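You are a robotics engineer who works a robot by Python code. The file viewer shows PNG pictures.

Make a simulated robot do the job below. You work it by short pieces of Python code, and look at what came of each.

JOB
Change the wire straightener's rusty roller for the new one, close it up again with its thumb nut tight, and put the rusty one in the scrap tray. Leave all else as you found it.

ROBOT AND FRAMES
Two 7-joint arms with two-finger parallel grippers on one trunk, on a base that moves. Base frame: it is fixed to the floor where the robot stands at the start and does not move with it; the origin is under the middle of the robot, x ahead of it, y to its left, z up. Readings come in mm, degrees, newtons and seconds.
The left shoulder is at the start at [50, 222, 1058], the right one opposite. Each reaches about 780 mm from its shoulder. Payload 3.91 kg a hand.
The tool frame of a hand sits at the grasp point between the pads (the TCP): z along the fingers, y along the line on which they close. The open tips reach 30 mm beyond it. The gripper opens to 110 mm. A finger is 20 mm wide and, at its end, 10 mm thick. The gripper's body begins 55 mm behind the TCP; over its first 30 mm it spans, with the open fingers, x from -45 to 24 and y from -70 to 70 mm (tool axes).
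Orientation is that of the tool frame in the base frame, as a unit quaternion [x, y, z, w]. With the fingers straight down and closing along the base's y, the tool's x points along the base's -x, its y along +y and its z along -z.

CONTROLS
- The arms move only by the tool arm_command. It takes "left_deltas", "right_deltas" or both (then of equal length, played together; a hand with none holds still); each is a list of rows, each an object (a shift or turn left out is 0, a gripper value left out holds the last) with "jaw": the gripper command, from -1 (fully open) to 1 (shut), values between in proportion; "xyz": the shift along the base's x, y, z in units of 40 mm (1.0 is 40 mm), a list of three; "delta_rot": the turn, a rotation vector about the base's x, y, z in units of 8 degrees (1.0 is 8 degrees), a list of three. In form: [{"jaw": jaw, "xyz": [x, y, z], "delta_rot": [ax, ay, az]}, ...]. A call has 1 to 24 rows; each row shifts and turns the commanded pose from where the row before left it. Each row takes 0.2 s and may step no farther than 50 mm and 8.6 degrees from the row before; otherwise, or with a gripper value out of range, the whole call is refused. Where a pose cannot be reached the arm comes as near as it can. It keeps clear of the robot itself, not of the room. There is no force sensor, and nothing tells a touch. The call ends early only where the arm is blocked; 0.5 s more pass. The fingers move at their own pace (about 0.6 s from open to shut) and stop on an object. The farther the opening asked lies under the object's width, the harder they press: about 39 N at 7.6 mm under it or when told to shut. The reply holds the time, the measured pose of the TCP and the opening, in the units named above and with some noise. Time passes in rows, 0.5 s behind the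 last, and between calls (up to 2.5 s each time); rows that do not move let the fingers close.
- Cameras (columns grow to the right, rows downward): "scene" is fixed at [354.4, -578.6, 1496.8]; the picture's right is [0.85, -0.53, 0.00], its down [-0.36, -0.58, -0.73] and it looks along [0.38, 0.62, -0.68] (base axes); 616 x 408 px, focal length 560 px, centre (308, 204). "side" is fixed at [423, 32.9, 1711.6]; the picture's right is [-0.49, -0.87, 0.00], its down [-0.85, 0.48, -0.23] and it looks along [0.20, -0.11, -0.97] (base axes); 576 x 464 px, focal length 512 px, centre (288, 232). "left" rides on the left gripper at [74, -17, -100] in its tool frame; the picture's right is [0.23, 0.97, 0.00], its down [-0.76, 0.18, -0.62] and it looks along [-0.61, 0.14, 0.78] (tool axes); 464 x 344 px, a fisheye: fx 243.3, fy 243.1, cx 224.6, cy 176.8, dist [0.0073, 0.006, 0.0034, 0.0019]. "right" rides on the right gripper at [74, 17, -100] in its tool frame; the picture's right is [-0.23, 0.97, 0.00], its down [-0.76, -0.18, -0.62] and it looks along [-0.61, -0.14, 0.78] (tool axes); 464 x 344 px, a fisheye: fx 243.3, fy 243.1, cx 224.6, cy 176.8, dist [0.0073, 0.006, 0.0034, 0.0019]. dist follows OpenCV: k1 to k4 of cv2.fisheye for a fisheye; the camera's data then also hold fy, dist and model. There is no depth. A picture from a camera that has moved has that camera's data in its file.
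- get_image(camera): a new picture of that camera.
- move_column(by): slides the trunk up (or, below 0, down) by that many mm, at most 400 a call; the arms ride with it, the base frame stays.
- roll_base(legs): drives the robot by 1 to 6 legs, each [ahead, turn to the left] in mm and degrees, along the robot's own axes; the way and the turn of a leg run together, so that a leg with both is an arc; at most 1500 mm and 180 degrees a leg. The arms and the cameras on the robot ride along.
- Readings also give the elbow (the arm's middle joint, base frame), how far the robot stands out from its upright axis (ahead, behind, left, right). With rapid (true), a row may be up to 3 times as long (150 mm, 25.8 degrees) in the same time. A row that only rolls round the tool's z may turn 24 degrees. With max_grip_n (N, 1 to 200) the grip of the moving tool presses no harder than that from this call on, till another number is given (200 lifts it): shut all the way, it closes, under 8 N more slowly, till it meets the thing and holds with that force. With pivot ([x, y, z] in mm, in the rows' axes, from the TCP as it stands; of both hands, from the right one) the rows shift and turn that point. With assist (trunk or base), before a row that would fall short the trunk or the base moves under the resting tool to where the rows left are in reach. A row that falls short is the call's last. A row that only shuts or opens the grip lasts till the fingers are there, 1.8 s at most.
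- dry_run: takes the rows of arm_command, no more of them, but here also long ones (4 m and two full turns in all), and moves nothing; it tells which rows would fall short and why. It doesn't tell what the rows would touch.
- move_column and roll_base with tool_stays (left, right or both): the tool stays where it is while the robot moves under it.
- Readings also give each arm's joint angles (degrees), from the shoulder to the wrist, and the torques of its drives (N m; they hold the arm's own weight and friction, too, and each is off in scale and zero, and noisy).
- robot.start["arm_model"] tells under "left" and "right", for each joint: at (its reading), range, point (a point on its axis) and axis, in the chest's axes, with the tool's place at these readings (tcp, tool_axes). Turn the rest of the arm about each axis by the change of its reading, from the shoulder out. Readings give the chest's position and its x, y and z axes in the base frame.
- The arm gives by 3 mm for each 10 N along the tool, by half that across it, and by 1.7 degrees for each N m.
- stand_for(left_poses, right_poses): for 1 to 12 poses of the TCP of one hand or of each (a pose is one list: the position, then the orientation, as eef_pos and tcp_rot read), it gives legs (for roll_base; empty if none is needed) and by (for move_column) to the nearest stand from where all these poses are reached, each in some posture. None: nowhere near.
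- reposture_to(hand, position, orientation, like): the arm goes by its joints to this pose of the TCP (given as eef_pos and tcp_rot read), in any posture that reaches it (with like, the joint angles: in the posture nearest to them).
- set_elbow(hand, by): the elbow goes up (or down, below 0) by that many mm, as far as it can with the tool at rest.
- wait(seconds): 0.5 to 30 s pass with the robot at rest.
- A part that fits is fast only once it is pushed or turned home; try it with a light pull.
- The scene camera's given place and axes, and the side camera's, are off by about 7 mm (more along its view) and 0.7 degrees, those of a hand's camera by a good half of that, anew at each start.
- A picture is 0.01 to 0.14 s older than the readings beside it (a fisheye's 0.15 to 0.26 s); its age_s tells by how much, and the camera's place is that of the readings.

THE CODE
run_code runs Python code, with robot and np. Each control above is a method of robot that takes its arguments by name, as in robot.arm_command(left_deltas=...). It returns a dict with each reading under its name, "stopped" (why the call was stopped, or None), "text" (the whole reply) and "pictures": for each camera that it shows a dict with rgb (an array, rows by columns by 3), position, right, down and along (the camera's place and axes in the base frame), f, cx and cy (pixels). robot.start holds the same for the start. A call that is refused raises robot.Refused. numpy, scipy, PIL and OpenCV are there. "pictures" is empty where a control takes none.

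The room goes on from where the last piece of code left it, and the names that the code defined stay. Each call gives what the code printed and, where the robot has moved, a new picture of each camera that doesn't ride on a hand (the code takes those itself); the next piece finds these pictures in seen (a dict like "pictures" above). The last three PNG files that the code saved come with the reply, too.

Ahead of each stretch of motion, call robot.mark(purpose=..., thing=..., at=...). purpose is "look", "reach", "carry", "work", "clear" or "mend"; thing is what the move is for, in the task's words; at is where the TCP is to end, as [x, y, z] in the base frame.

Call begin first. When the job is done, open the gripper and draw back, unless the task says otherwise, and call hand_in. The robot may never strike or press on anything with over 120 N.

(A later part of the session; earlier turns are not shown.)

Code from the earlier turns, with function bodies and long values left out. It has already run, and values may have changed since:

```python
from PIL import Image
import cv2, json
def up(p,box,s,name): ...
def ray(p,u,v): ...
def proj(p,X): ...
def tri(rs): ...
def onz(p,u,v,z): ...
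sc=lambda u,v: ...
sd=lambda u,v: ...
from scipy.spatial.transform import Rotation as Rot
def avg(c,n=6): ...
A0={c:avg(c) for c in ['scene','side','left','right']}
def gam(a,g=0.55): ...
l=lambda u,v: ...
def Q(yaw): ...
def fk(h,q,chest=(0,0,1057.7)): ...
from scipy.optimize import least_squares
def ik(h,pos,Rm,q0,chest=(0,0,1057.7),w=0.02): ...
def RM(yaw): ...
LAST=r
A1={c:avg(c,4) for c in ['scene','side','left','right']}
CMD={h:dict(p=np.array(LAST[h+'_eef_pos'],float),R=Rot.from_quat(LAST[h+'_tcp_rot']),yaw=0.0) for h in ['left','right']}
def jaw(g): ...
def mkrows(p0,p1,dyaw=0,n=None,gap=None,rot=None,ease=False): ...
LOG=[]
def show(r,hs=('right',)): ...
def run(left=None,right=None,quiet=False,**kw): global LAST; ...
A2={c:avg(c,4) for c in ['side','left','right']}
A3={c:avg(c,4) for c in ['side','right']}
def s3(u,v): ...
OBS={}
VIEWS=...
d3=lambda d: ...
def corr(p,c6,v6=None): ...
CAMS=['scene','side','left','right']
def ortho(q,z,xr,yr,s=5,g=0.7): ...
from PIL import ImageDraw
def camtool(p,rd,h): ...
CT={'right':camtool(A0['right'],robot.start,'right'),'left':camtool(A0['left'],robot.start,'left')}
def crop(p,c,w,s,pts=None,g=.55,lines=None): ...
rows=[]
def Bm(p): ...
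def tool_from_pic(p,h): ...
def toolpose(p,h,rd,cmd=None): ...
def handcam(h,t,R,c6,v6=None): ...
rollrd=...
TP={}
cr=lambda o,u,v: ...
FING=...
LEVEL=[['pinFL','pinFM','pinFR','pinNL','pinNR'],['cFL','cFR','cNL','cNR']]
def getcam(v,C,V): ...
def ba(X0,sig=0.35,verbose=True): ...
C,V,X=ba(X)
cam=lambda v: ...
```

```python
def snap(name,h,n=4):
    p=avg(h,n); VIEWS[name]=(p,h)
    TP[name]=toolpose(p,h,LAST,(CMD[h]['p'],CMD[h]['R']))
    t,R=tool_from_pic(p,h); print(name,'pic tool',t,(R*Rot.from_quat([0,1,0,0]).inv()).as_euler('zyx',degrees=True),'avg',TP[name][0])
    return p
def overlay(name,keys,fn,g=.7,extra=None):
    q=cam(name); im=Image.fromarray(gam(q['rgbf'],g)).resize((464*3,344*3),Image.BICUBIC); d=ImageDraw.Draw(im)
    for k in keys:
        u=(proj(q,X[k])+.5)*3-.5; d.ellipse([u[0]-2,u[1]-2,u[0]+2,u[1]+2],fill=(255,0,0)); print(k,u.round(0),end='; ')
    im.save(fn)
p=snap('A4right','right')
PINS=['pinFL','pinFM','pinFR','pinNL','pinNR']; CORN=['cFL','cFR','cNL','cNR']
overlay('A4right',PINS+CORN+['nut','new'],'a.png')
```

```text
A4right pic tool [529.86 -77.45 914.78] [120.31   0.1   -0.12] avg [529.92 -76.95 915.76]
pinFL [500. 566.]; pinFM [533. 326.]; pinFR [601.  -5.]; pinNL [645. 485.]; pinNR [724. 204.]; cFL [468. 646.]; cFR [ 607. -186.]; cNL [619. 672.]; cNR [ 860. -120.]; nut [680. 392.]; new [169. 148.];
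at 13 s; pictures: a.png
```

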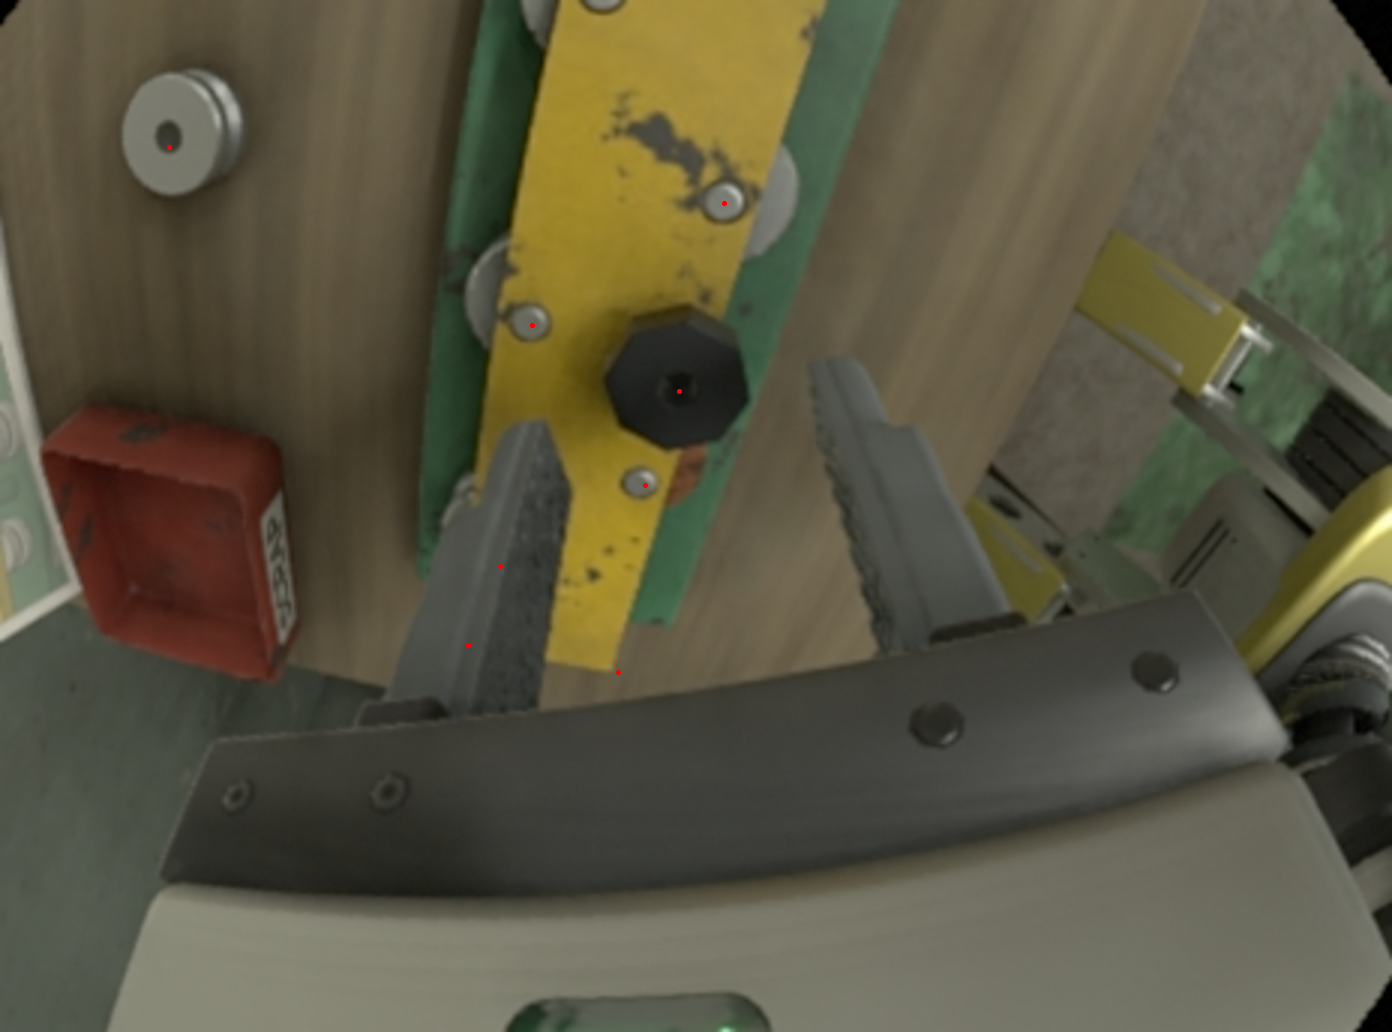

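```python
from scipy.ndimage import map_coordinates
def samp(q,G,ch):
    uv=proj(q,G); return map_coordinates(ch,[uv[...,1],uv[...,0]],order=3,mode='nearest')
def circfit(q,c,r0,r1,ch,sign=1,angs=None,it=3,fixr=None):
    c=np.array(c,float); an=np.radians(np.arange(0,360,6) if angs is None else angs)
    for _ in range(it):
        rr=np.arange(r0,r1,0.05)
        G=c+np.stack([np.outer(np.cos(an),rr),np.outer(np.sin(an),rr),np.zeros((len(an),len(rr)))],-1)
        v=samp(q,G,ch); g=np.gradient(v,axis=1); g=np.abs(g) if sign==0 else g*sign
        i=g.argmax(1); w=g.max(1); ok=(i>0)&(i<len(rr)-1)&(w>0.35*np.median(w))
        pts=G[np.arange(len(an)),i][ok,:2]
        s=least_squares(lambda x:np.hypot(*(pts-x[:2]).T)-(x[2] if fixr is None else fixr+0*x[2]),[c[0],c[1],(r0+r1)/2],loss='cauchy',f_scale=0.15)
        c[:2]=s.x[:2]
    return c,s.x[2],np.median(np.abs(s.fun))
OBS['A4right']=d3({'pinFM':(530,322),'pinNL':(641,482),'pinNR':(724,201),'nut':(678,390),'new':(168,136),'cNL':(616,671)})
C,V,X=ba(X,verbose=False)
def yel(q): a=q['rgbf']; return (a[...,0]+a[...,1])/2-a[...,2]
def refine_pins(v,keys=PINS):
    q=cam(v)
    for k in keys:
        if k in OBS[v]:
            c0=onz(q,*OBS[v][k],X[k][2]); c,rad,e=circfit(q,c0,3.2,6.2,yel(q),1)
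            u=proj(q,c); print(v,k,(u-OBS[v][k]).round(2),round(rad,2),round(e,2)); OBS[v][k]=tuple(u)
for v in ['A1left','A1right','A2right','A3right','A4right']: refine_pins(v)
C,V,X=ba(X,sig=.3)
def nut_in_tool(v,k='nut'):
    t,R=TP[v]; t=t+V[v][:3]; R=Rot.from_rotvec(np.radians(V[v][3:]))*R
    return t,(R*Rot.from_quat([0,1,0,0]).inv()).as_euler('zyx',degrees=True),R.inv().apply(X[k]-t)
print(nut_in_tool('A4right'))
n=X['nut']
ims=[ortho(cam(v),n[2],(n[0]-30,n[0]+30),(n[1]-30,n[1]+30),8,.45) for v in ['A2right','A3right','A4right']]
Image.fromarray(np.hstack([i[:480,:480] for i in ims])).save('a.png')
```

```text
A1left pinFL [0.24 0.28] 5.08 0.07
A1left pinFM [0.22 0.04] 5.0 0.11
A1left pinFR [0.3  0.42] 4.77 0.13
A1left pinNL [-0.1   0.49] 5.06 0.05
A1left pinNR [0.16 0.24] 4.93 0.13
A1right pinFL [0.33 0.22] 4.91 0.27
A1right pinFM [0.38 0.19] 4.82 0.12
A1right pinFR [0.24 0.07] 4.77 0.12
A1right pinNL [-0.06  0.53] 5.04 0.06
A1right pinNR [0.4  0.32] 5.13 0.13
A2right pinFL [0.19 0.18] 5.31 0.09
A2right pinFM [-0.05 -0.02] 5.31 0.04
A2right pinFR [0.41 0.31] 5.17 0.07
A2right pinNL [0.05 0.03] 5.18 0.07
A2right pinNR [ 0.42 -0.17] 5.24 0.15
A3right pinFL [0.2  0.05] 5.24 0.09
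A3right pinFM [-0.05  0.23] 5.34 0.05
A3right pinFR [0.2  0.02] 5.22 0.07
A3right pinNL [-0.18 -0.02] 5.23 0.07
A3right pinNR [0.17 0.1 ] 5.33 0.12
A4right pinFM [-0.09  0.06] 5.36 0.06
A4right pinNL [-0.3   0.27] 5.3 0.1
A4right pinNR [-0.13  0.26] 5.34 0.14
scene [-0.46 -0.94 -6.61 -0.6  -0.13  0.06] [2.68 3.04 2.92 0.2  0.18 0.19]
side [ 3.23  0.79  1.14 -0.34  0.37  0.08] [3.5  3.21 2.77 0.21 0.23 0.18]
left [-3.04  1.56  4.46 -0.12 -0.45  0.12] [1.43 1.46 1.65 0.22 0.24 0.19]
right [-2.03 -1.96  2.38 -0.19  0.18 -0.1 ] [0.35 0.33 0.74 0.12 0.12 0.11]
g [0.56] [0.24]
cFL [568.07  46.95 846.83] [0.59 0.7  0.86]
cFR [ 582.27 -193.58  846.91] [0.51 0.51 0.86]
cNL [514.56  43.62 846.79] [0.58 0.66 0.86]
cNR [ 529.32 -196.73  846.72] [0.48 0.48 0.86]
new [694.01 -93.77 814.27] [0.81 0.65 1.17]
nut [530.31 -75.97 866.22] [0.39 0.4  0.79]
pinFL [562.34   5.99 847.59] [0.5  0.56 0.83]
pinFM [567.3  -74.01 847.59] [0.41 0.42 0.82]
pinFR [ 571.82 -153.97  847.61] [0.44 0.44 0.82]
pinNL [527.92 -36.16 847.6 ] [0.43 0.46 0.82]
pinNR [ 532.55 -116.23  847.62] [0.38 0.38 0.82]
screwR [ 556.17 -212.79  807.08] [0.65 0.57 1.34]
A0scene None rms 0.3 max cNL 0.89
A0side None rms 0.15 max pinNL 0.29
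A0left [ 0.27  0.14  0.23  0.01 -0.06 -0.12] rms 0.78 max cNL 2.42
A0right [ 0.18 -0.12  0.13 -0.02 -0.04 -0.13] rms 0.89 max cNR 2.67
A1left [-0.11 -0.27 -0.23 -0.03  0.03 -0.23] rms 0.16 max cFL 0.38
A1right [-0.06  0.01  0.56  0.05  0.02 -0.09] rms 0.28 max cFR 0.63
A2right [ 0.28  0.44 -0.27  0.03 -0.03 -0.34] rms 0.15 max nut 0.36
A3right [-0.02 -0.5  -0.22  0.03  0.    0.88] rms 0.21 max cNL 0.48
A4right [-0.5   0.36 -0.19  0.06  0.    0.57] rms 0.24 max cNL 0.61
(array([529.42, -76.59, 915.57]), array([120.89,   0.07,  -0.05]), array([-0.08, -1.16, 49.34]))
at 13 s; pictures: a.png
```

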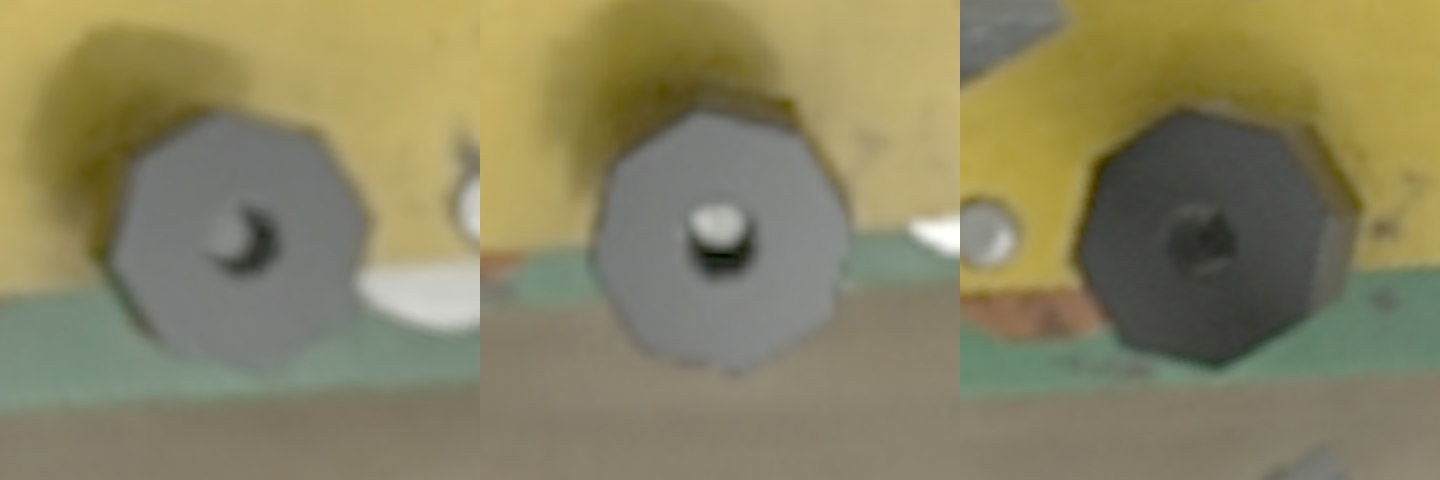

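```python
rows=mkrows(CMD['right']['p'],[530.8,-75.2,882.5],0,4,gap=44,ease=True)+[{'jaw':1.0}]
r=run(right=rows)
```

```text
right t 15.3 pos [530.6, -75.3, 881.2] cmd [530.8 -75.2 882.5] yaw/ry/rx [120.57   0.04   0.16] cyaw -239.5 gap 31.0
   q [120.9, 22.1, -123.5, 109.2, -67.1, 63.1, 132.4] tau [13.66, 2.26, 5.77, -3.4, -0.53, 0.19, 0.03] chest [139.6, -0.0, 1059.2] stopped None
at 15 s; pictures: scene, side
```

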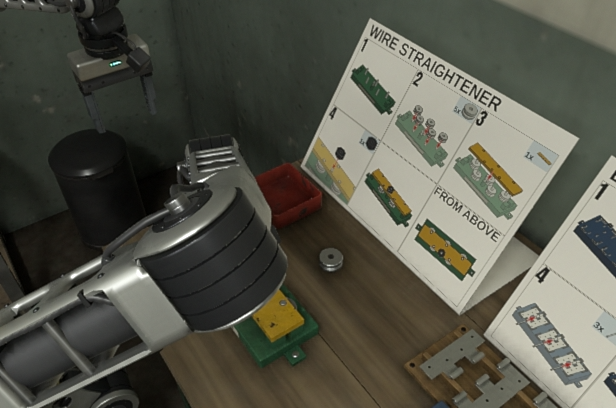

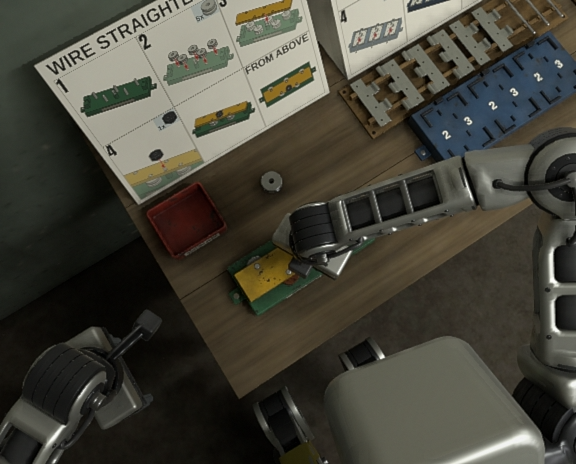

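```python
p=snap('N0','right')
overlay('N0',PINS+CORN+['nut','new'],'a.png',g=.6)
```

```text
N0 pic tool [530.71 -76.2  880.17] [120.39   0.01   0.21] avg [530.7  -75.57 881.29]
pinFL [480. 644.]; pinFM [509. 384.]; pinFR [589. -26.]; pinNL [644. 563.]; pinNR [742. 238.]; cFL [449. 721.]; cFR [ 598. -254.]; cNL [616. 750.]; cNR [ 919. -164.]; nut [687. 472.]; new [ 99. 164.];
at 15 s; pictures: a.png
```

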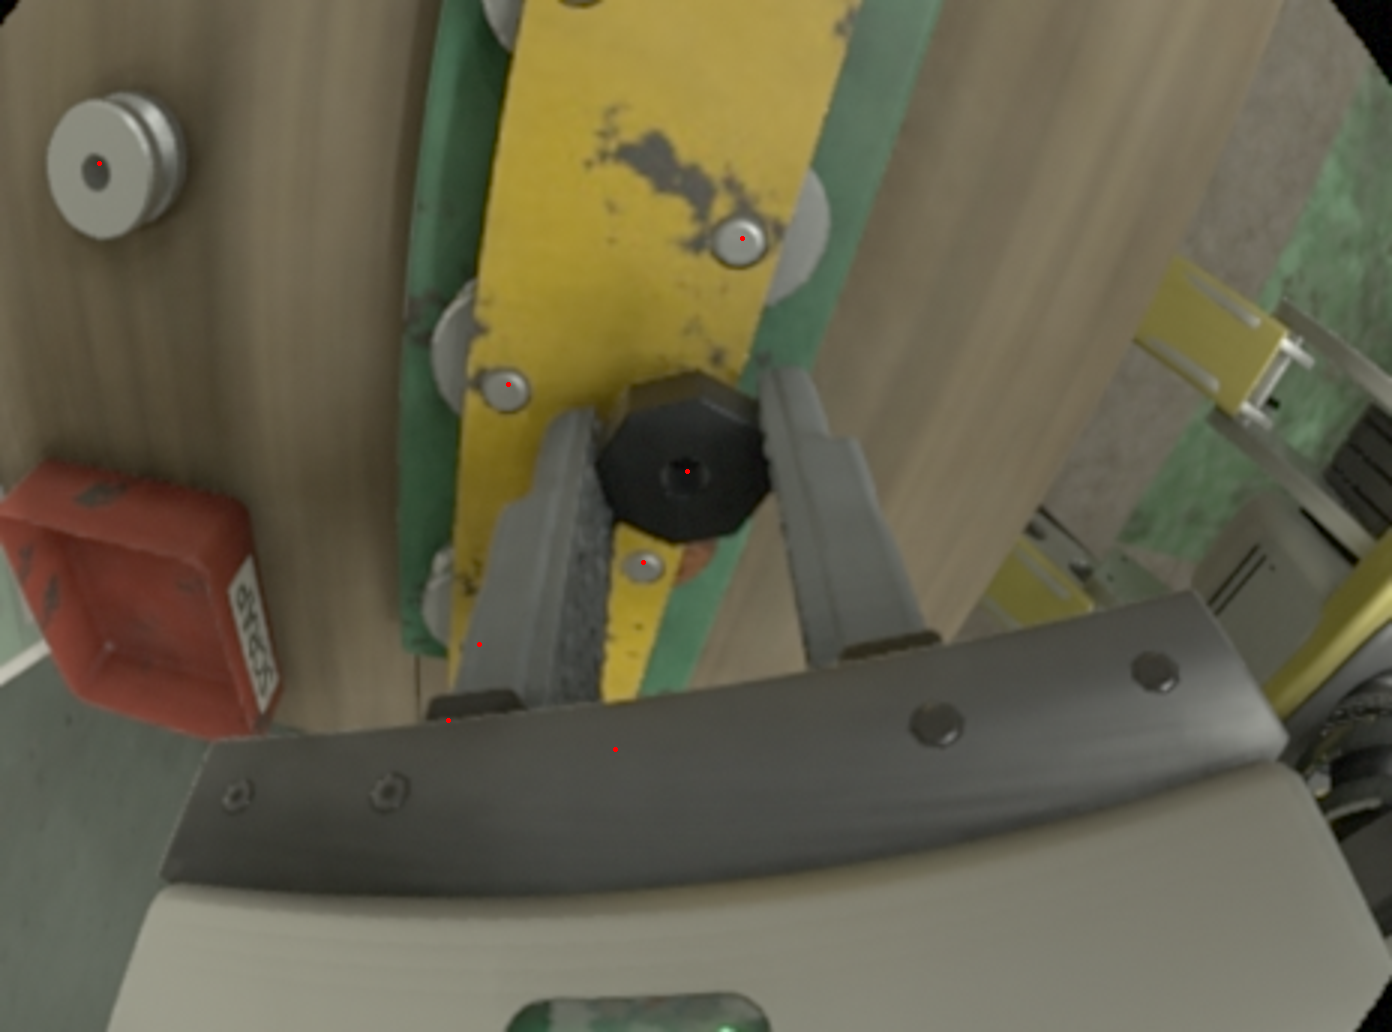

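```python
def rollrows(degs,**kw): return [dict(delta_rot=[0,0,d/8.],**kw) for d in degs]
robot.mark(purpose="work",thing="thumb nut",at=[530.8,-75.2,882.5])
degs=[4,8,14]+[22]*11+[16,8]
print(sum(degs))
r=run(right=rollrows(degs))
print([l for l in r['text'].split('\n') if 'allow' in l])
```

```text
292
right t 18.9 pos [530.6, -76.6, 883.7] cmd [530.8 -75.2 882.5] yaw/ry/rx [52.46 -0.15  0.2 ] cyaw 52.5 gap 31.0
   q [102.3, 29.2, -101.4, 109.2, -81.7, 81.3, -154.2] tau [13.08, 1.15, 7.79, -1.59, -0.31, 0.16, -0.05] chest [139.8, -0.0, 1059.1] stopped None
["right joints allow a turn about the tool's z of: [350.0, -10.0]"]
at 19 s; pictures: scene, side
```

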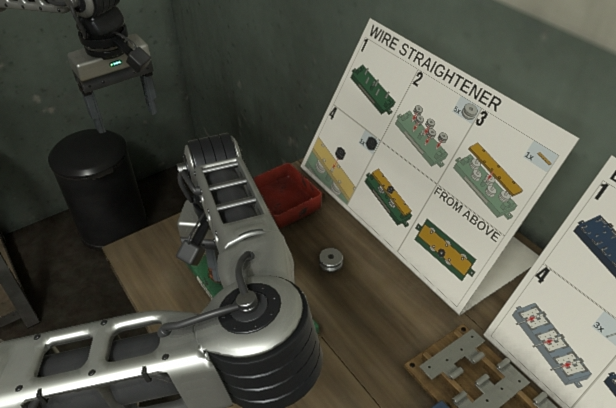

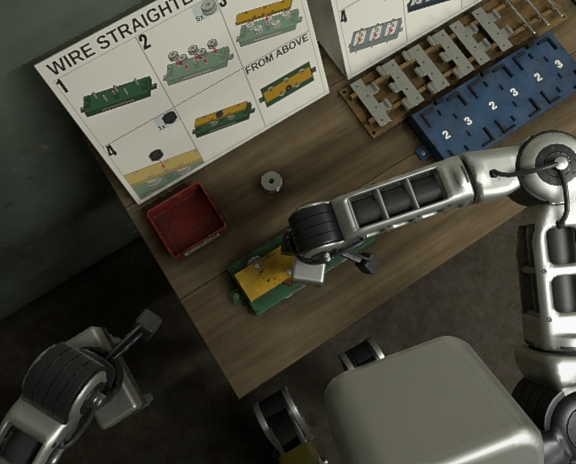

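```python
p=snap('N1','right')
overlay('N1',PINS+CORN+['nut','new'],'a.png',g=.6)
```

```text
N1 pic tool [532.14 -75.64 881.39] [52.43 -0.2   0.1 ] avg [531.18 -75.81 882.53]
pinFL [836. 660.]; pinFM [589. 529.]; pinFR [281. 357.]; pinNL [825. 507.]; pinNR [518. 312.]; cFL [906. 718.]; cFR [133. 304.]; cNL [1040.  619.]; cNR [199.  86.]; nut [687. 466.]; new [358. 654.];
at 19 s; pictures: a.png
```

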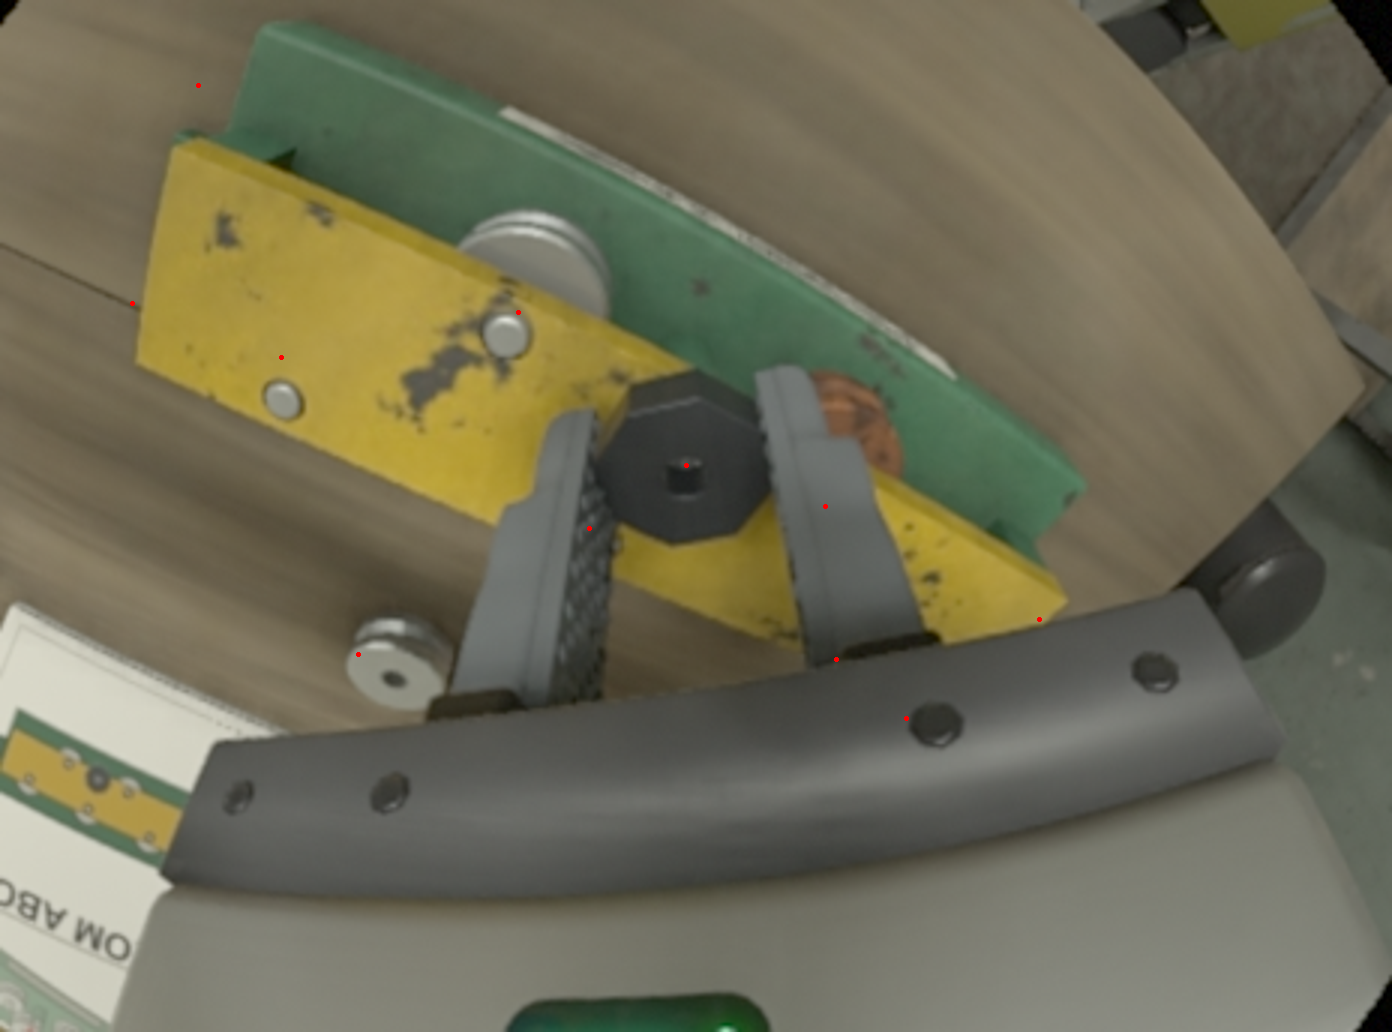

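```python
def settle(h='right'):
    global LAST
    LAST=robot.wait(seconds=0.5); show(LAST,(h,))
settle()
p=snap('N1','right')
overlay('N1',PINS+CORN+['nut','new'],'a.png',g=.6)
```

```text
right t 19.4 pos [530.6, -76.6, 883.7] cmd [530.8 -75.2 882.5] yaw/ry/rx [52.46 -0.15  0.2 ] cyaw 52.5 gap 31.0
   q [102.3, 29.2, -101.4, 109.2, -81.7, 81.3, -154.2] tau [13.9, 0.71, 7.58, -1.76, -0.2, 0.18, 0.08] chest [139.8, -0.0, 1059.1] stopped None
N1 pic tool [532.16 -75.67 881.38] [52.4 -0.2  0.1] avg [531.19 -75.82 882.53]
pinFL [837. 660.]; pinFM [589. 529.]; pinFR [282. 357.]; pinNL [825. 507.]; pinNR [518. 312.]; cFL [906. 718.]; cFR [133. 304.]; cNL [1040.  619.]; cNR [199.  86.]; nut [687. 466.]; new [358. 654.];
at 19 s; pictures: scene, side, a.png
```

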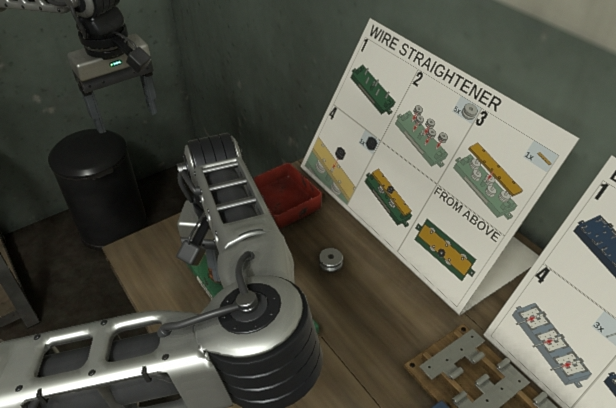

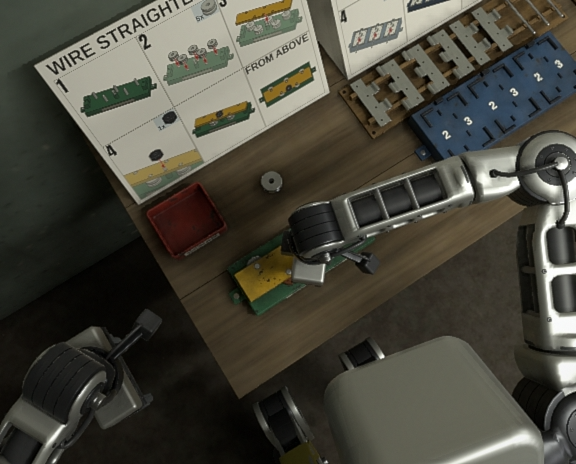

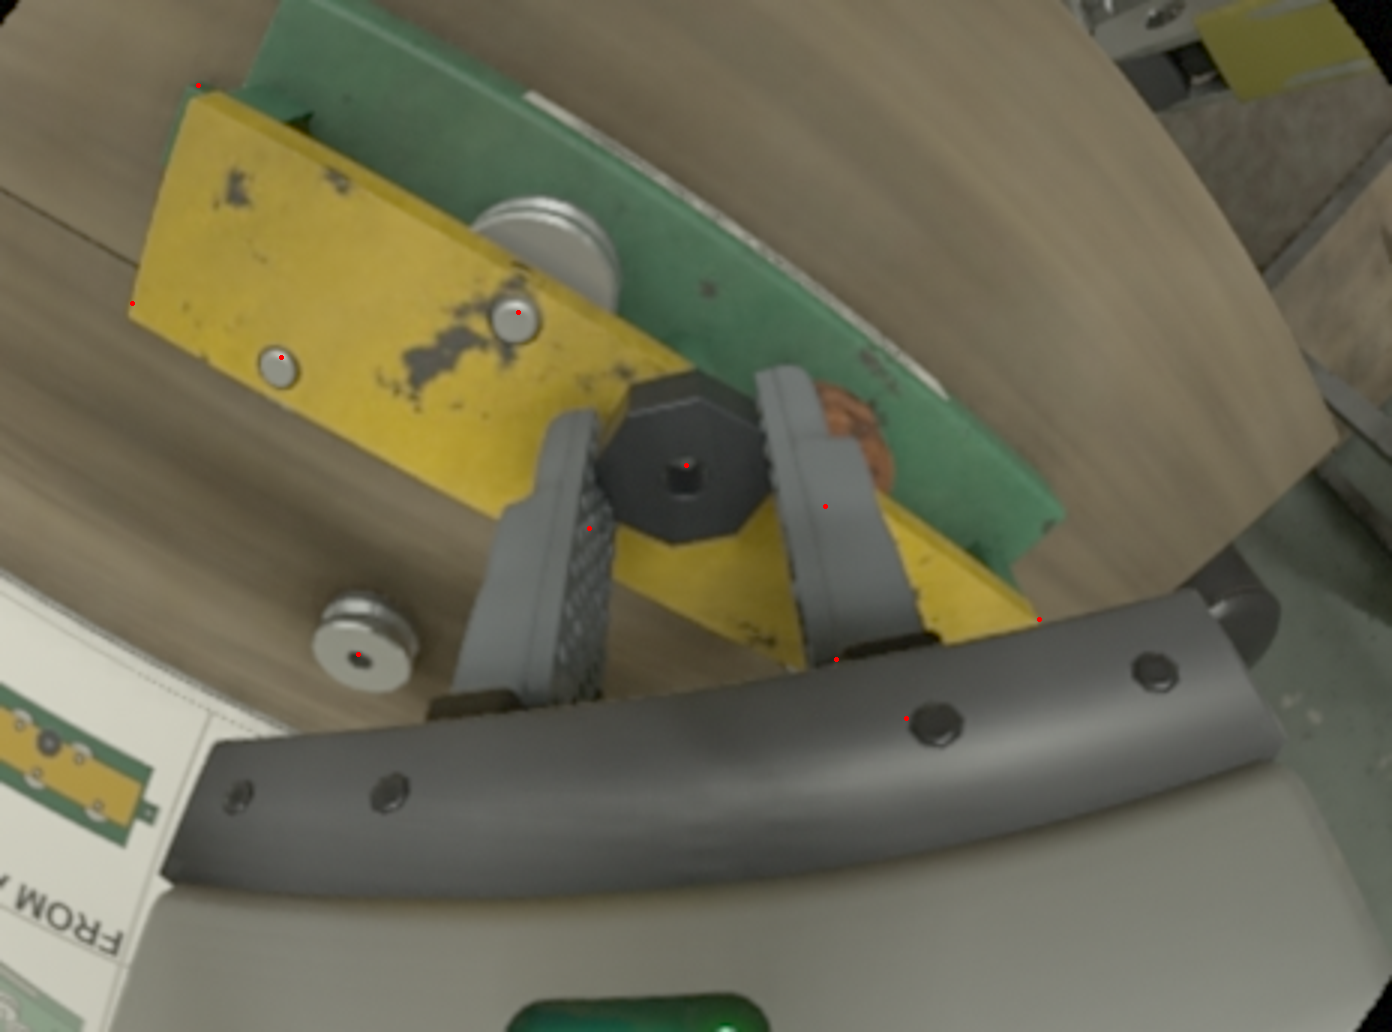

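```python
OBS['N0']=d3({'pinFM':(505,390),'pinNL':(643,566),'pinNR':(739,241),'nut':(685,478),'new':(95,172)})
OBS['N1']=d3({'pinFR':(278,367),'pinNR':(515,320),'new':(359,659),'cFR':(129,317),'cNR':(193,99),'nut1':(684,478)})
OBS['N1'].pop('nut1')
for v in ['A0left','A0right']: OBS.pop(v,None)
VS={'A2right':[1,1,1,.12,.12,1.5],'A3right':[1,1,1,.12,.12,1.5],'A4right':[1,1,1,.12,.12,1.5]}
import inspect
def ba(X0,sig=0.3,verbose=True):
    names=sorted({k for o in OBS.values() for k in o}); vs=list(OBS); hv=[v for v in vs if v in TP]
    def unpack(x):
        C={c:x[6*i:6*i+6] for i,c in enumerate(CAMS)}; C['g']=x[24:25]; o=25
        V={v:x[o+6*i:o+6*i+6] for i,v in enumerate(hv)}; o+=6*len(hv)
        return C,V,{n:x[o+3*i:o+3*i+3] for i,n in enumerate(names)}
    def f(x):
        C,V,X=unpack(x); res=[]
        for v in vs:
            q=getcam(v,C,V); ks=list(OBS[v]); w=np.array([0.6 if k.startswith('pin') else (2 if k[0]=='c' else 1) for k in ks])[:,None]
            res.append(((proj(q,[X[k] for k in ks])-np.array([OBS[v][k] for k in ks]))/(sig*w)).ravel())
            if v in V: res.append(V[v]/np.array(VS.get(v,[.6,.6,.7,.12,.12,.2])))
        for c in CAMS: res.append(C[c]/(np.array([4,4,7,.45,.45,.45])*(1 if c in('scene','side') else .6)))
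        res.append(C['g']/0.4)
        for h in FING:
            if FING[h]:
                pts=[[a,s*(g/2+C['g'][0]),30] for (a,s,g),_ in FING[h]]
                res.append(((proj(corr(CT[h],C[h]),pts)-np.array([u for _,u in FING[h]]))/0.6).ravel())
        for L in LEVEL:
            z=np.array([X[k][2] for k in L if k in X]); res.append((z-z.mean())/0.15)
        return np.concatenate(res)
    x0=np.r_[np.zeros(25+6*len(hv)),np.concatenate([X0[n] for n in names])]
    s=least_squares(f,x0,loss='soft_l1',f_scale=2)
    C,V,X=unpack(s.x); cov=np.linalg.inv(s.jac.T@s.jac); Cs,Vs,Xs=unpack(np.sqrt(np.diag(cov)))
    if verbose:
        for c in C: print(c,C[c],Cs[c])
        for n in names: print(n,X[n],Xs[n])
        for v in vs:
            q=getcam(v,C,V); ks=list(OBS[v]); e=proj(q,[X[k] for k in ks])-np.array([OBS[v][k] for k in ks])
            print(v,V.get(v),(TP[v][0]+V[v][:3]) if v in V else '','rms',np.sqrt((e**2).mean()).round(2),'max',ks[np.argmax(np.abs(e).max(1))],np.abs(e).max().round(2))
    return C,V,X
C,V,X=ba(X,verbose=False)
for v in ['N0','N1']: refine_pins(v)
C,V,X=ba(X)
print(nut_in_tool('N0'))
for L in LOG[-2:]: print(fk('right',L['right_joint angles'],(139.6,0,1059.1))[0])
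```

```text
N0 pinFM [0.11 0.07] 5.42 0.07
N0 pinNL [0.14 0.38] 5.26 0.1
N0 pinNR [0.07 0.16] 5.41 0.08
N1 pinFR [0.23 0.23] 5.28 0.03
N1 pinNR [ 0.01 -0.07] 5.47 0.07
scene [ 1.87 -0.42 -5.64 -0.48 -0.28 -0.06] [2.7  2.88 2.96 0.19 0.18 0.18]
side [ 4.41  1.42  3.56 -0.28  0.28 -0.14] [3.64 3.2  2.93 0.21 0.24 0.17]
left [-3.22  1.32  3.09 -0.1  -0.35 -0.01] [1.41 1.45 1.76 0.23 0.25 0.19]
right [-2.11 -2.31  1.81 -0.35  0.19  0.04] [0.35 0.32 0.69 0.11 0.12 0.1 ]
g [0.71] [0.23]
cFL [567.95  46.65 848.39] [0.64 0.8  0.87]
cFR [ 583.19 -193.11  848.43] [0.57 0.57 0.86]
cNL [514.54  43.14 848.39] [0.62 0.75 0.87]
cNR [ 530.36 -196.26  848.37] [0.5  0.55 0.86]
new [694.02 -93.17 815.75] [0.79 0.59 1.04]
nut [530.68 -75.99 867.47] [0.36 0.4  0.77]
pinFL [562.37   5.9  848.84] [0.45 0.55 0.79]
pinFM [567.64 -73.88 848.85] [0.38 0.41 0.78]
pinFR [ 572.51 -153.68  848.93] [0.42 0.41 0.79]
pinNL [528.11 -36.3  848.88] [0.37 0.45 0.79]
pinNR [ 533.04 -116.22  848.81] [0.35 0.36 0.78]
screwR [ 557.19 -212.29  808.01] [0.65 0.59 1.37]
A0scene None  rms 0.35 max cNL 1.04
A0side None  rms 0.17 max cNL 0.33
A1left [ 0.13 -0.14  0.   -0.03 -0.02 -0.07] [ 529.84   99.53 1067.87] rms 0.25 max cFL 0.77
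A1right [ 0.32  0.25  0.43  0.02 -0.03  0.05] [ 472.83 -227.69 1068.71] rms 0.3 max cNR 1.03
A2right [ 0.42  0.41 -0.08  0.   -0.02 -0.  ] [539.54 -69.91 990.38] rms 0.16 max nut 0.39
A3right [ 0.07 -0.42  0.16  0.02 -0.01  1.25] [537.76 -71.12 950.19] rms 0.26 max cNL 0.65
A4right [-0.27  0.52  0.61  0.01 -0.02  1.07] [529.65 -76.43 916.37] rms 0.31 max cNL 1.05
N0 [-0.14 -0.14 -0.47  0.01  0.   -0.12] [530.56 -75.71 880.82] rms 0.06 max nut 0.11
N1 [-0.35 -0.04 -0.3   0.08  0.03 -0.04] [530.83 -75.86 882.23] rms 0.24 max cFR 0.5
(array([530.56, -75.71, 880.82]), array([120.33,   0.02,   0.13]), array([ 0.33,  0.05, 13.36]))
[530.77 -74.83 881.4 ]
[531.52 -74.34 883.14]
at 19 s; pictures: none, as the robot has not moved
```

```python
def sh(x=0,y=0,z=0,yaw=0,**kw): return dict(xyz=[x/40.,y/40.,z/40.],delta_rot=[0,0,yaw/8.],**kw)
def windback(dz,sign=-1,tot=315):
    n=12; mid=(tot-8-14-7)/n
    if mid>23.9: n=13; mid=(tot-8-14-7)/n
    return [{'jaw':jaw(46)},sh(z=dz,yaw=8*sign)]+rollrows([sign*mid]*n+[14*sign,7*sign])+[sh(),{'jaw':1.0}]
def stroke(dz,sign=1,tot=315):
    n=int(np.ceil((tot-8-14-6)/23.9)); mid=(tot-8-14-6)/n
    return [sh(z=dz,yaw=8*sign)]+rollrows([sign*mid]*n+[14*sign,6*sign])
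def pnp(v,keys,verbose=True):
    # tool pose from fixed features, orientation held near the reading
    h=VIEWS[v][1]
    def f(x):
        q=handcam(h,*TP[v],C[h],x)
        return np.r_[((proj(q,[X[k] for k in keys])-np.array([keys[k] for k in keys]))/.2).ravel(),x/np.array([3,3,3,.1,.1,.3])]
    s=least_squares(f,np.zeros(6),loss='soft_l1',f_scale=2); V[v]=s.x
    if verbose: print(v,'true tool',TP[v][0]+s.x[:3],'drot',s.x[3:],'res',np.abs(s.fun[:-6]).max().round(1)*.2)
    return TP[v][0]+s.x[:3]
def autopins(v,keys):
    for it in range(2):
        q=cam(v); o={}
        for k in keys:
            c,rad,e=circfit(q,X[k],2.5,8 if it==0 else 6.5,yel(q),1,it=4); o[k]=tuple(proj(q,c))
        t=pnp(v,o,it==1)
    return t
print(autopins('N1',['pinFR','pinNR']))
robot.mark(purpose="work",thing="thumb nut",at=[530.8,-75.5,888.5])
r=run(right=windback(1.5))
r=run(right=stroke(4.5))
settle()
p=snap('N2','right'); print(autopins('N2',['pinFR','pinNR']))
overlay('N2',PINS+CORN+['nut','new'],'a.png',g=.6)
```

```text
N1 true tool [531.15 -75.79 881.78] drot [ 0.01  0.01 -0.16] res 0.06
[531.15 -75.79 881.78]
right t 23.7 pos [529.7, -75.6, 884.2] cmd [530.8 -75.2 884. ] yaw/ry/rx [97.38  0.01  0.16] cyaw -262.5 gap 31.0
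   q [124.1, 20.4, -126.6, 109.1, -63.7, 60.5, 153.7] tau [11.07, 0.96, 5.03, -3.05, -0.27, -0.01, -0.06] chest [139.4, -0.3, 1057.9] stopped None
right t 27.4 pos [530.7, -74.8, 885.1] cmd [530.8 -75.2 888.5] yaw/ry/rx [52.62 -0.1   0.05] cyaw 52.5 gap 30.6
   q [102.0, 29.3, -100.3, 109.0, -81.6, 82.5, -154.4] tau [15.87, 1.97, 9.87, -3.14, -0.69, 0.01, -0.1] chest [138.2, -0.5, 1057.1] stopped None
right t 27.9 pos [530.8, -74.8, 885.1] cmd [530.8 -75.2 888.5] yaw/ry/rx [52.82 -0.21  0.1 ] cyaw 52.5 gap 30.6
   q [102.0, 29.3, -100.3, 109.0, -81.6, 82.5, -154.6] tau [16.17, 1.29, 9.5, -2.79, -0.76, 0.11, -0.07] chest [138.2, -0.5, 1057.1] stopped None
N2 pic tool [531.57 -75.94 885.31] [52.75 -0.14 -0.03] avg [531.06 -75.31 886.3 ]
N2 true tool [531.44 -75.51 884.89] drot [ 0.01  0.   -0.09] res 0.04000000000000001
[531.44 -75.51 884.89]
pinFL [835. 655.]; pinFM [589. 525.]; pinFR [284. 357.]; pinNL [823. 503.]; pinNR [518. 311.]; cFL [905. 714.]; cFR [136. 305.]; cNL [1037.  615.]; cNR [201.  90.]; nut [685. 462.]; new [360. 652.];
at 28 s; pictures: scene, side, a.png
```

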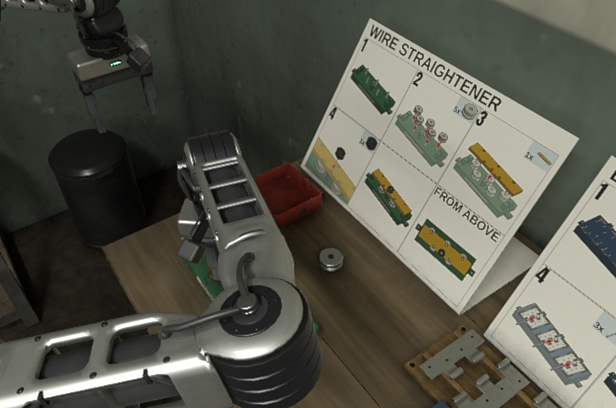

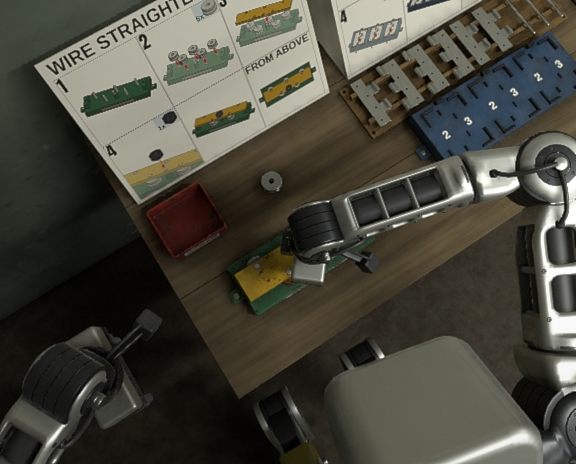

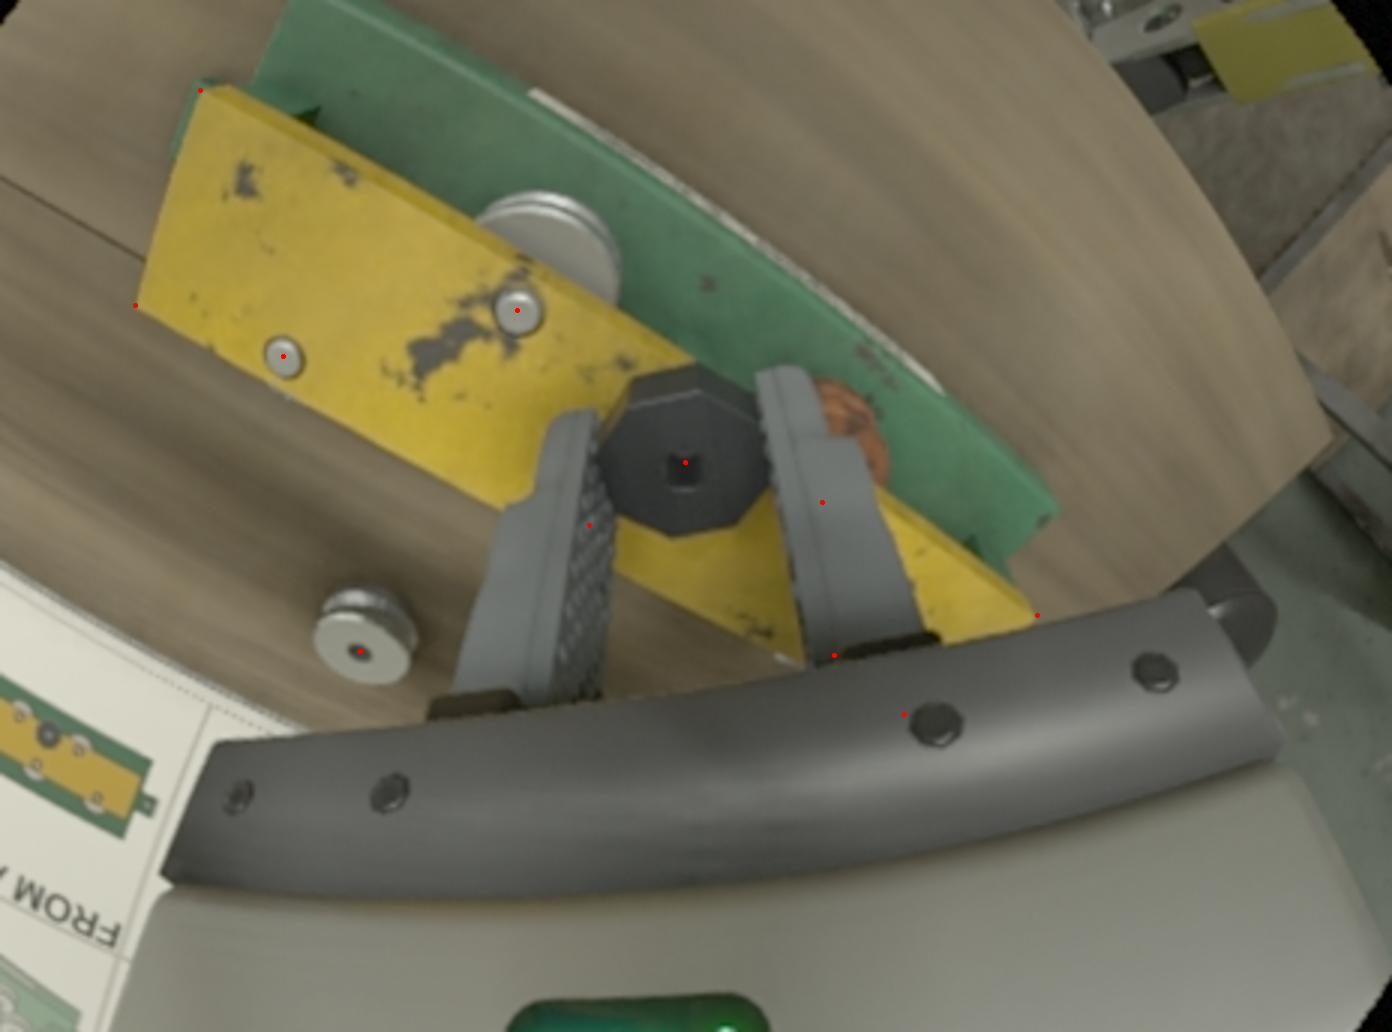

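```python
def lum(q): return q['rgbf'].mean(-1)
TURNED=292+315
def cycle(name):
    global TURNED
    zg=882.6+1.5*TURNED/360
    run(right=windback(zg-CMD['right']['p'][2]),quiet=True); print('regrip gap',LAST['right_finger_gap'],LAST['right_eef_pos'])
    run(right=stroke(4.5),quiet=True); TURNED+=315
    settle(); snap(name,'right'); t=autopins(name,['pinFR','pinNR'])
    lag=CMD['right']['p'][2]-t[2]; print(name,'turned',TURNED,'lag under aim',lag)
    return lag
robot.mark(purpose="work",thing="thumb nut",at=[530.8,-75.5,889.5])
lag=cycle('N3')
overlay('N3',PINS+['nut'],'a.png',g=.6)
```

```text
regrip gap 30.8 [530.3, -75.2, 885.1]
right t 36.5 pos [531.0, -75.7, 887.5] cmd [530.8 -75.2 889.6] yaw/ry/rx [52.72 -0.05  0.15] cyaw 52.5 gap 30.8
   q [101.4, 29.5, -99.3, 109.1, -81.7, 83.3, -154.5] tau [16.02, 1.02, 9.31, -2.0, -0.3, 0.11, 0.02] chest [138.4, -0.6, 1056.6] stopped None
N3 pic tool [530.09 -76.61 887.08] [52.73 -0.08  0.11] avg [530.63 -75.84 888.07]
N3 true tool [530.52 -76.2  886.18] drot [-0.   -0.    0.19] res 0.06
N3 turned 922 lag under aim 3.450542185633708
pinFL [832. 655.]; pinFM [589. 525.]; pinFR [287. 358.]; pinNL [820. 504.]; pinNR [520. 313.]; nut [685. 464.];
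at 36 s; pictures: scene, side, a.png
```

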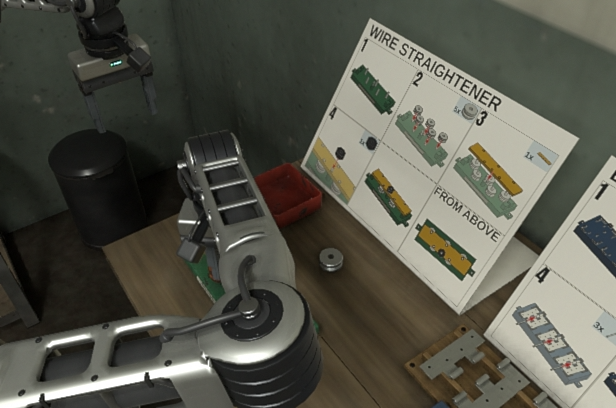

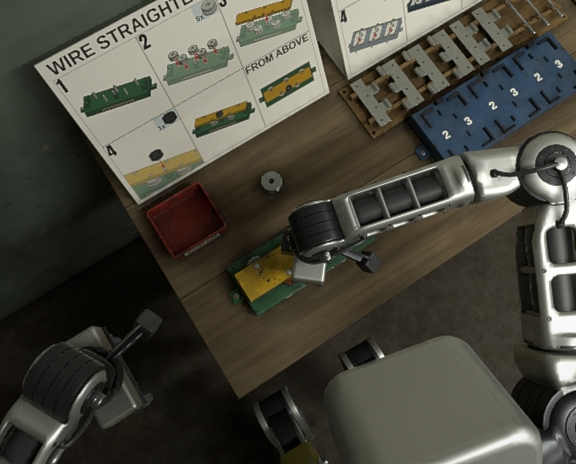

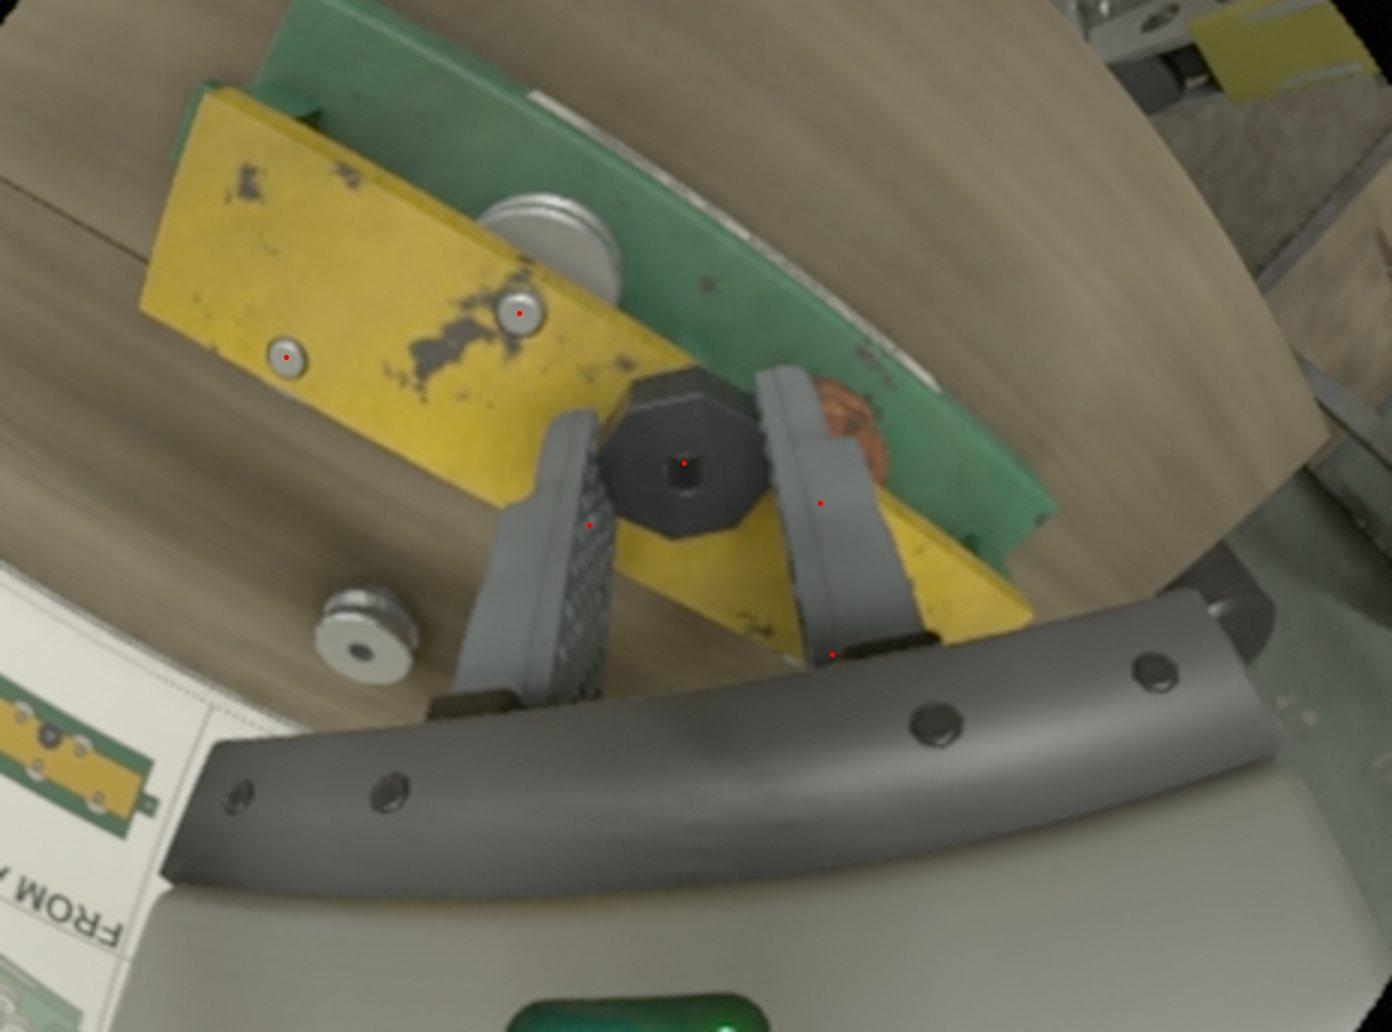

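```python
def nutshift(v,ref='N1'):
    a=lum(VIEWS[ref][0]); b=lum(VIEWS[v][0])
    yy,xx=np.mgrid[118:186,208:248]; m=np.hypot((xx-228)/1.0,(yy-152)/1.6)<20
    A=a[yy[m],xx[m]]
    def f(x): return x[2]*map_coordinates(b,[yy[m]+x[1],xx[m]+x[0]],order=3)+x[3]-A
    s=min([least_squares(f,[0,d,1,0],loss='soft_l1',f_scale=3) for d in (-6,-3,0,3)],key=lambda s:s.cost); return s.x[:2]
def nutz(v):
    u=np.array(OBS['N0']['nut'])+nutshift(v)-nutshift('N0'); q=cam(v)
    s=least_squares(lambda z:proj(q,[X['nut'][0],X['nut'][1],z[0]])-u,[868.]); return s.x[0]-X['nut'][2],s.fun
for v in ['N0','N1','N2','N3']: print(v,nutshift(v),nutz(v))
robot.mark(purpose="work",thing="thumb nut",at=[530.8,-75.5,891])
lag=cycle('N4'); print(nutshift('N4'),nutz('N4'))
overlay('N4',PINS+['nut'],'a.png',g=.6)
```

```text
N0 [-0.46 -0.05] (np.float64(0.10847495627115222), array([ 0.04, -0.  ]))
N1 [-0.  0.] (np.float64(1.3882811894368388), array([-0.11,  0.  ]))
N2 [ 0.15 -2.46] (np.float64(2.65611000931699), array([-0.33,  0.01]))
N3 [ 0.33 -1.56] (np.float64(3.1671816111256703), array([-0.68,  0.02]))
regrip gap 30.8 [530.8, -76.0, 887.9]
right t 45.8 pos [529.8, -76.1, 889.3] cmd [530.8 -75.2 890.9] yaw/ry/rx [52.46  0.   -0.  ] cyaw 52.5 gap 30.8
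   q [101.0, 29.5, -99.2, 109.2, -82.2, 83.4, -154.1] tau [14.7, 0.82, 8.51, -1.72, -0.29, 0.1, 0.01] chest [139.4, 0.2, 1060.7] stopped None
N4 pic tool [532.35 -76.4  887.09] [52.53 -0.13 -0.05] avg [530.98 -75.9  889.11]
N4 true tool [530.41 -76.44 887.88] drot [0.   0.   0.04] res 0.020000000000000004
N4 turned 1237 lag under aim 3.066336945054104
[ 0.37 -1.37] (np.float64(4.676003738229156), array([-0.48,  0.01]))
pinFL [833. 651.]; pinFM [591. 522.]; pinFR [291. 357.]; pinNL [821. 500.]; pinNR [522. 312.]; nut [685. 460.];
at 46 s; pictures: scene, side, a.png
```

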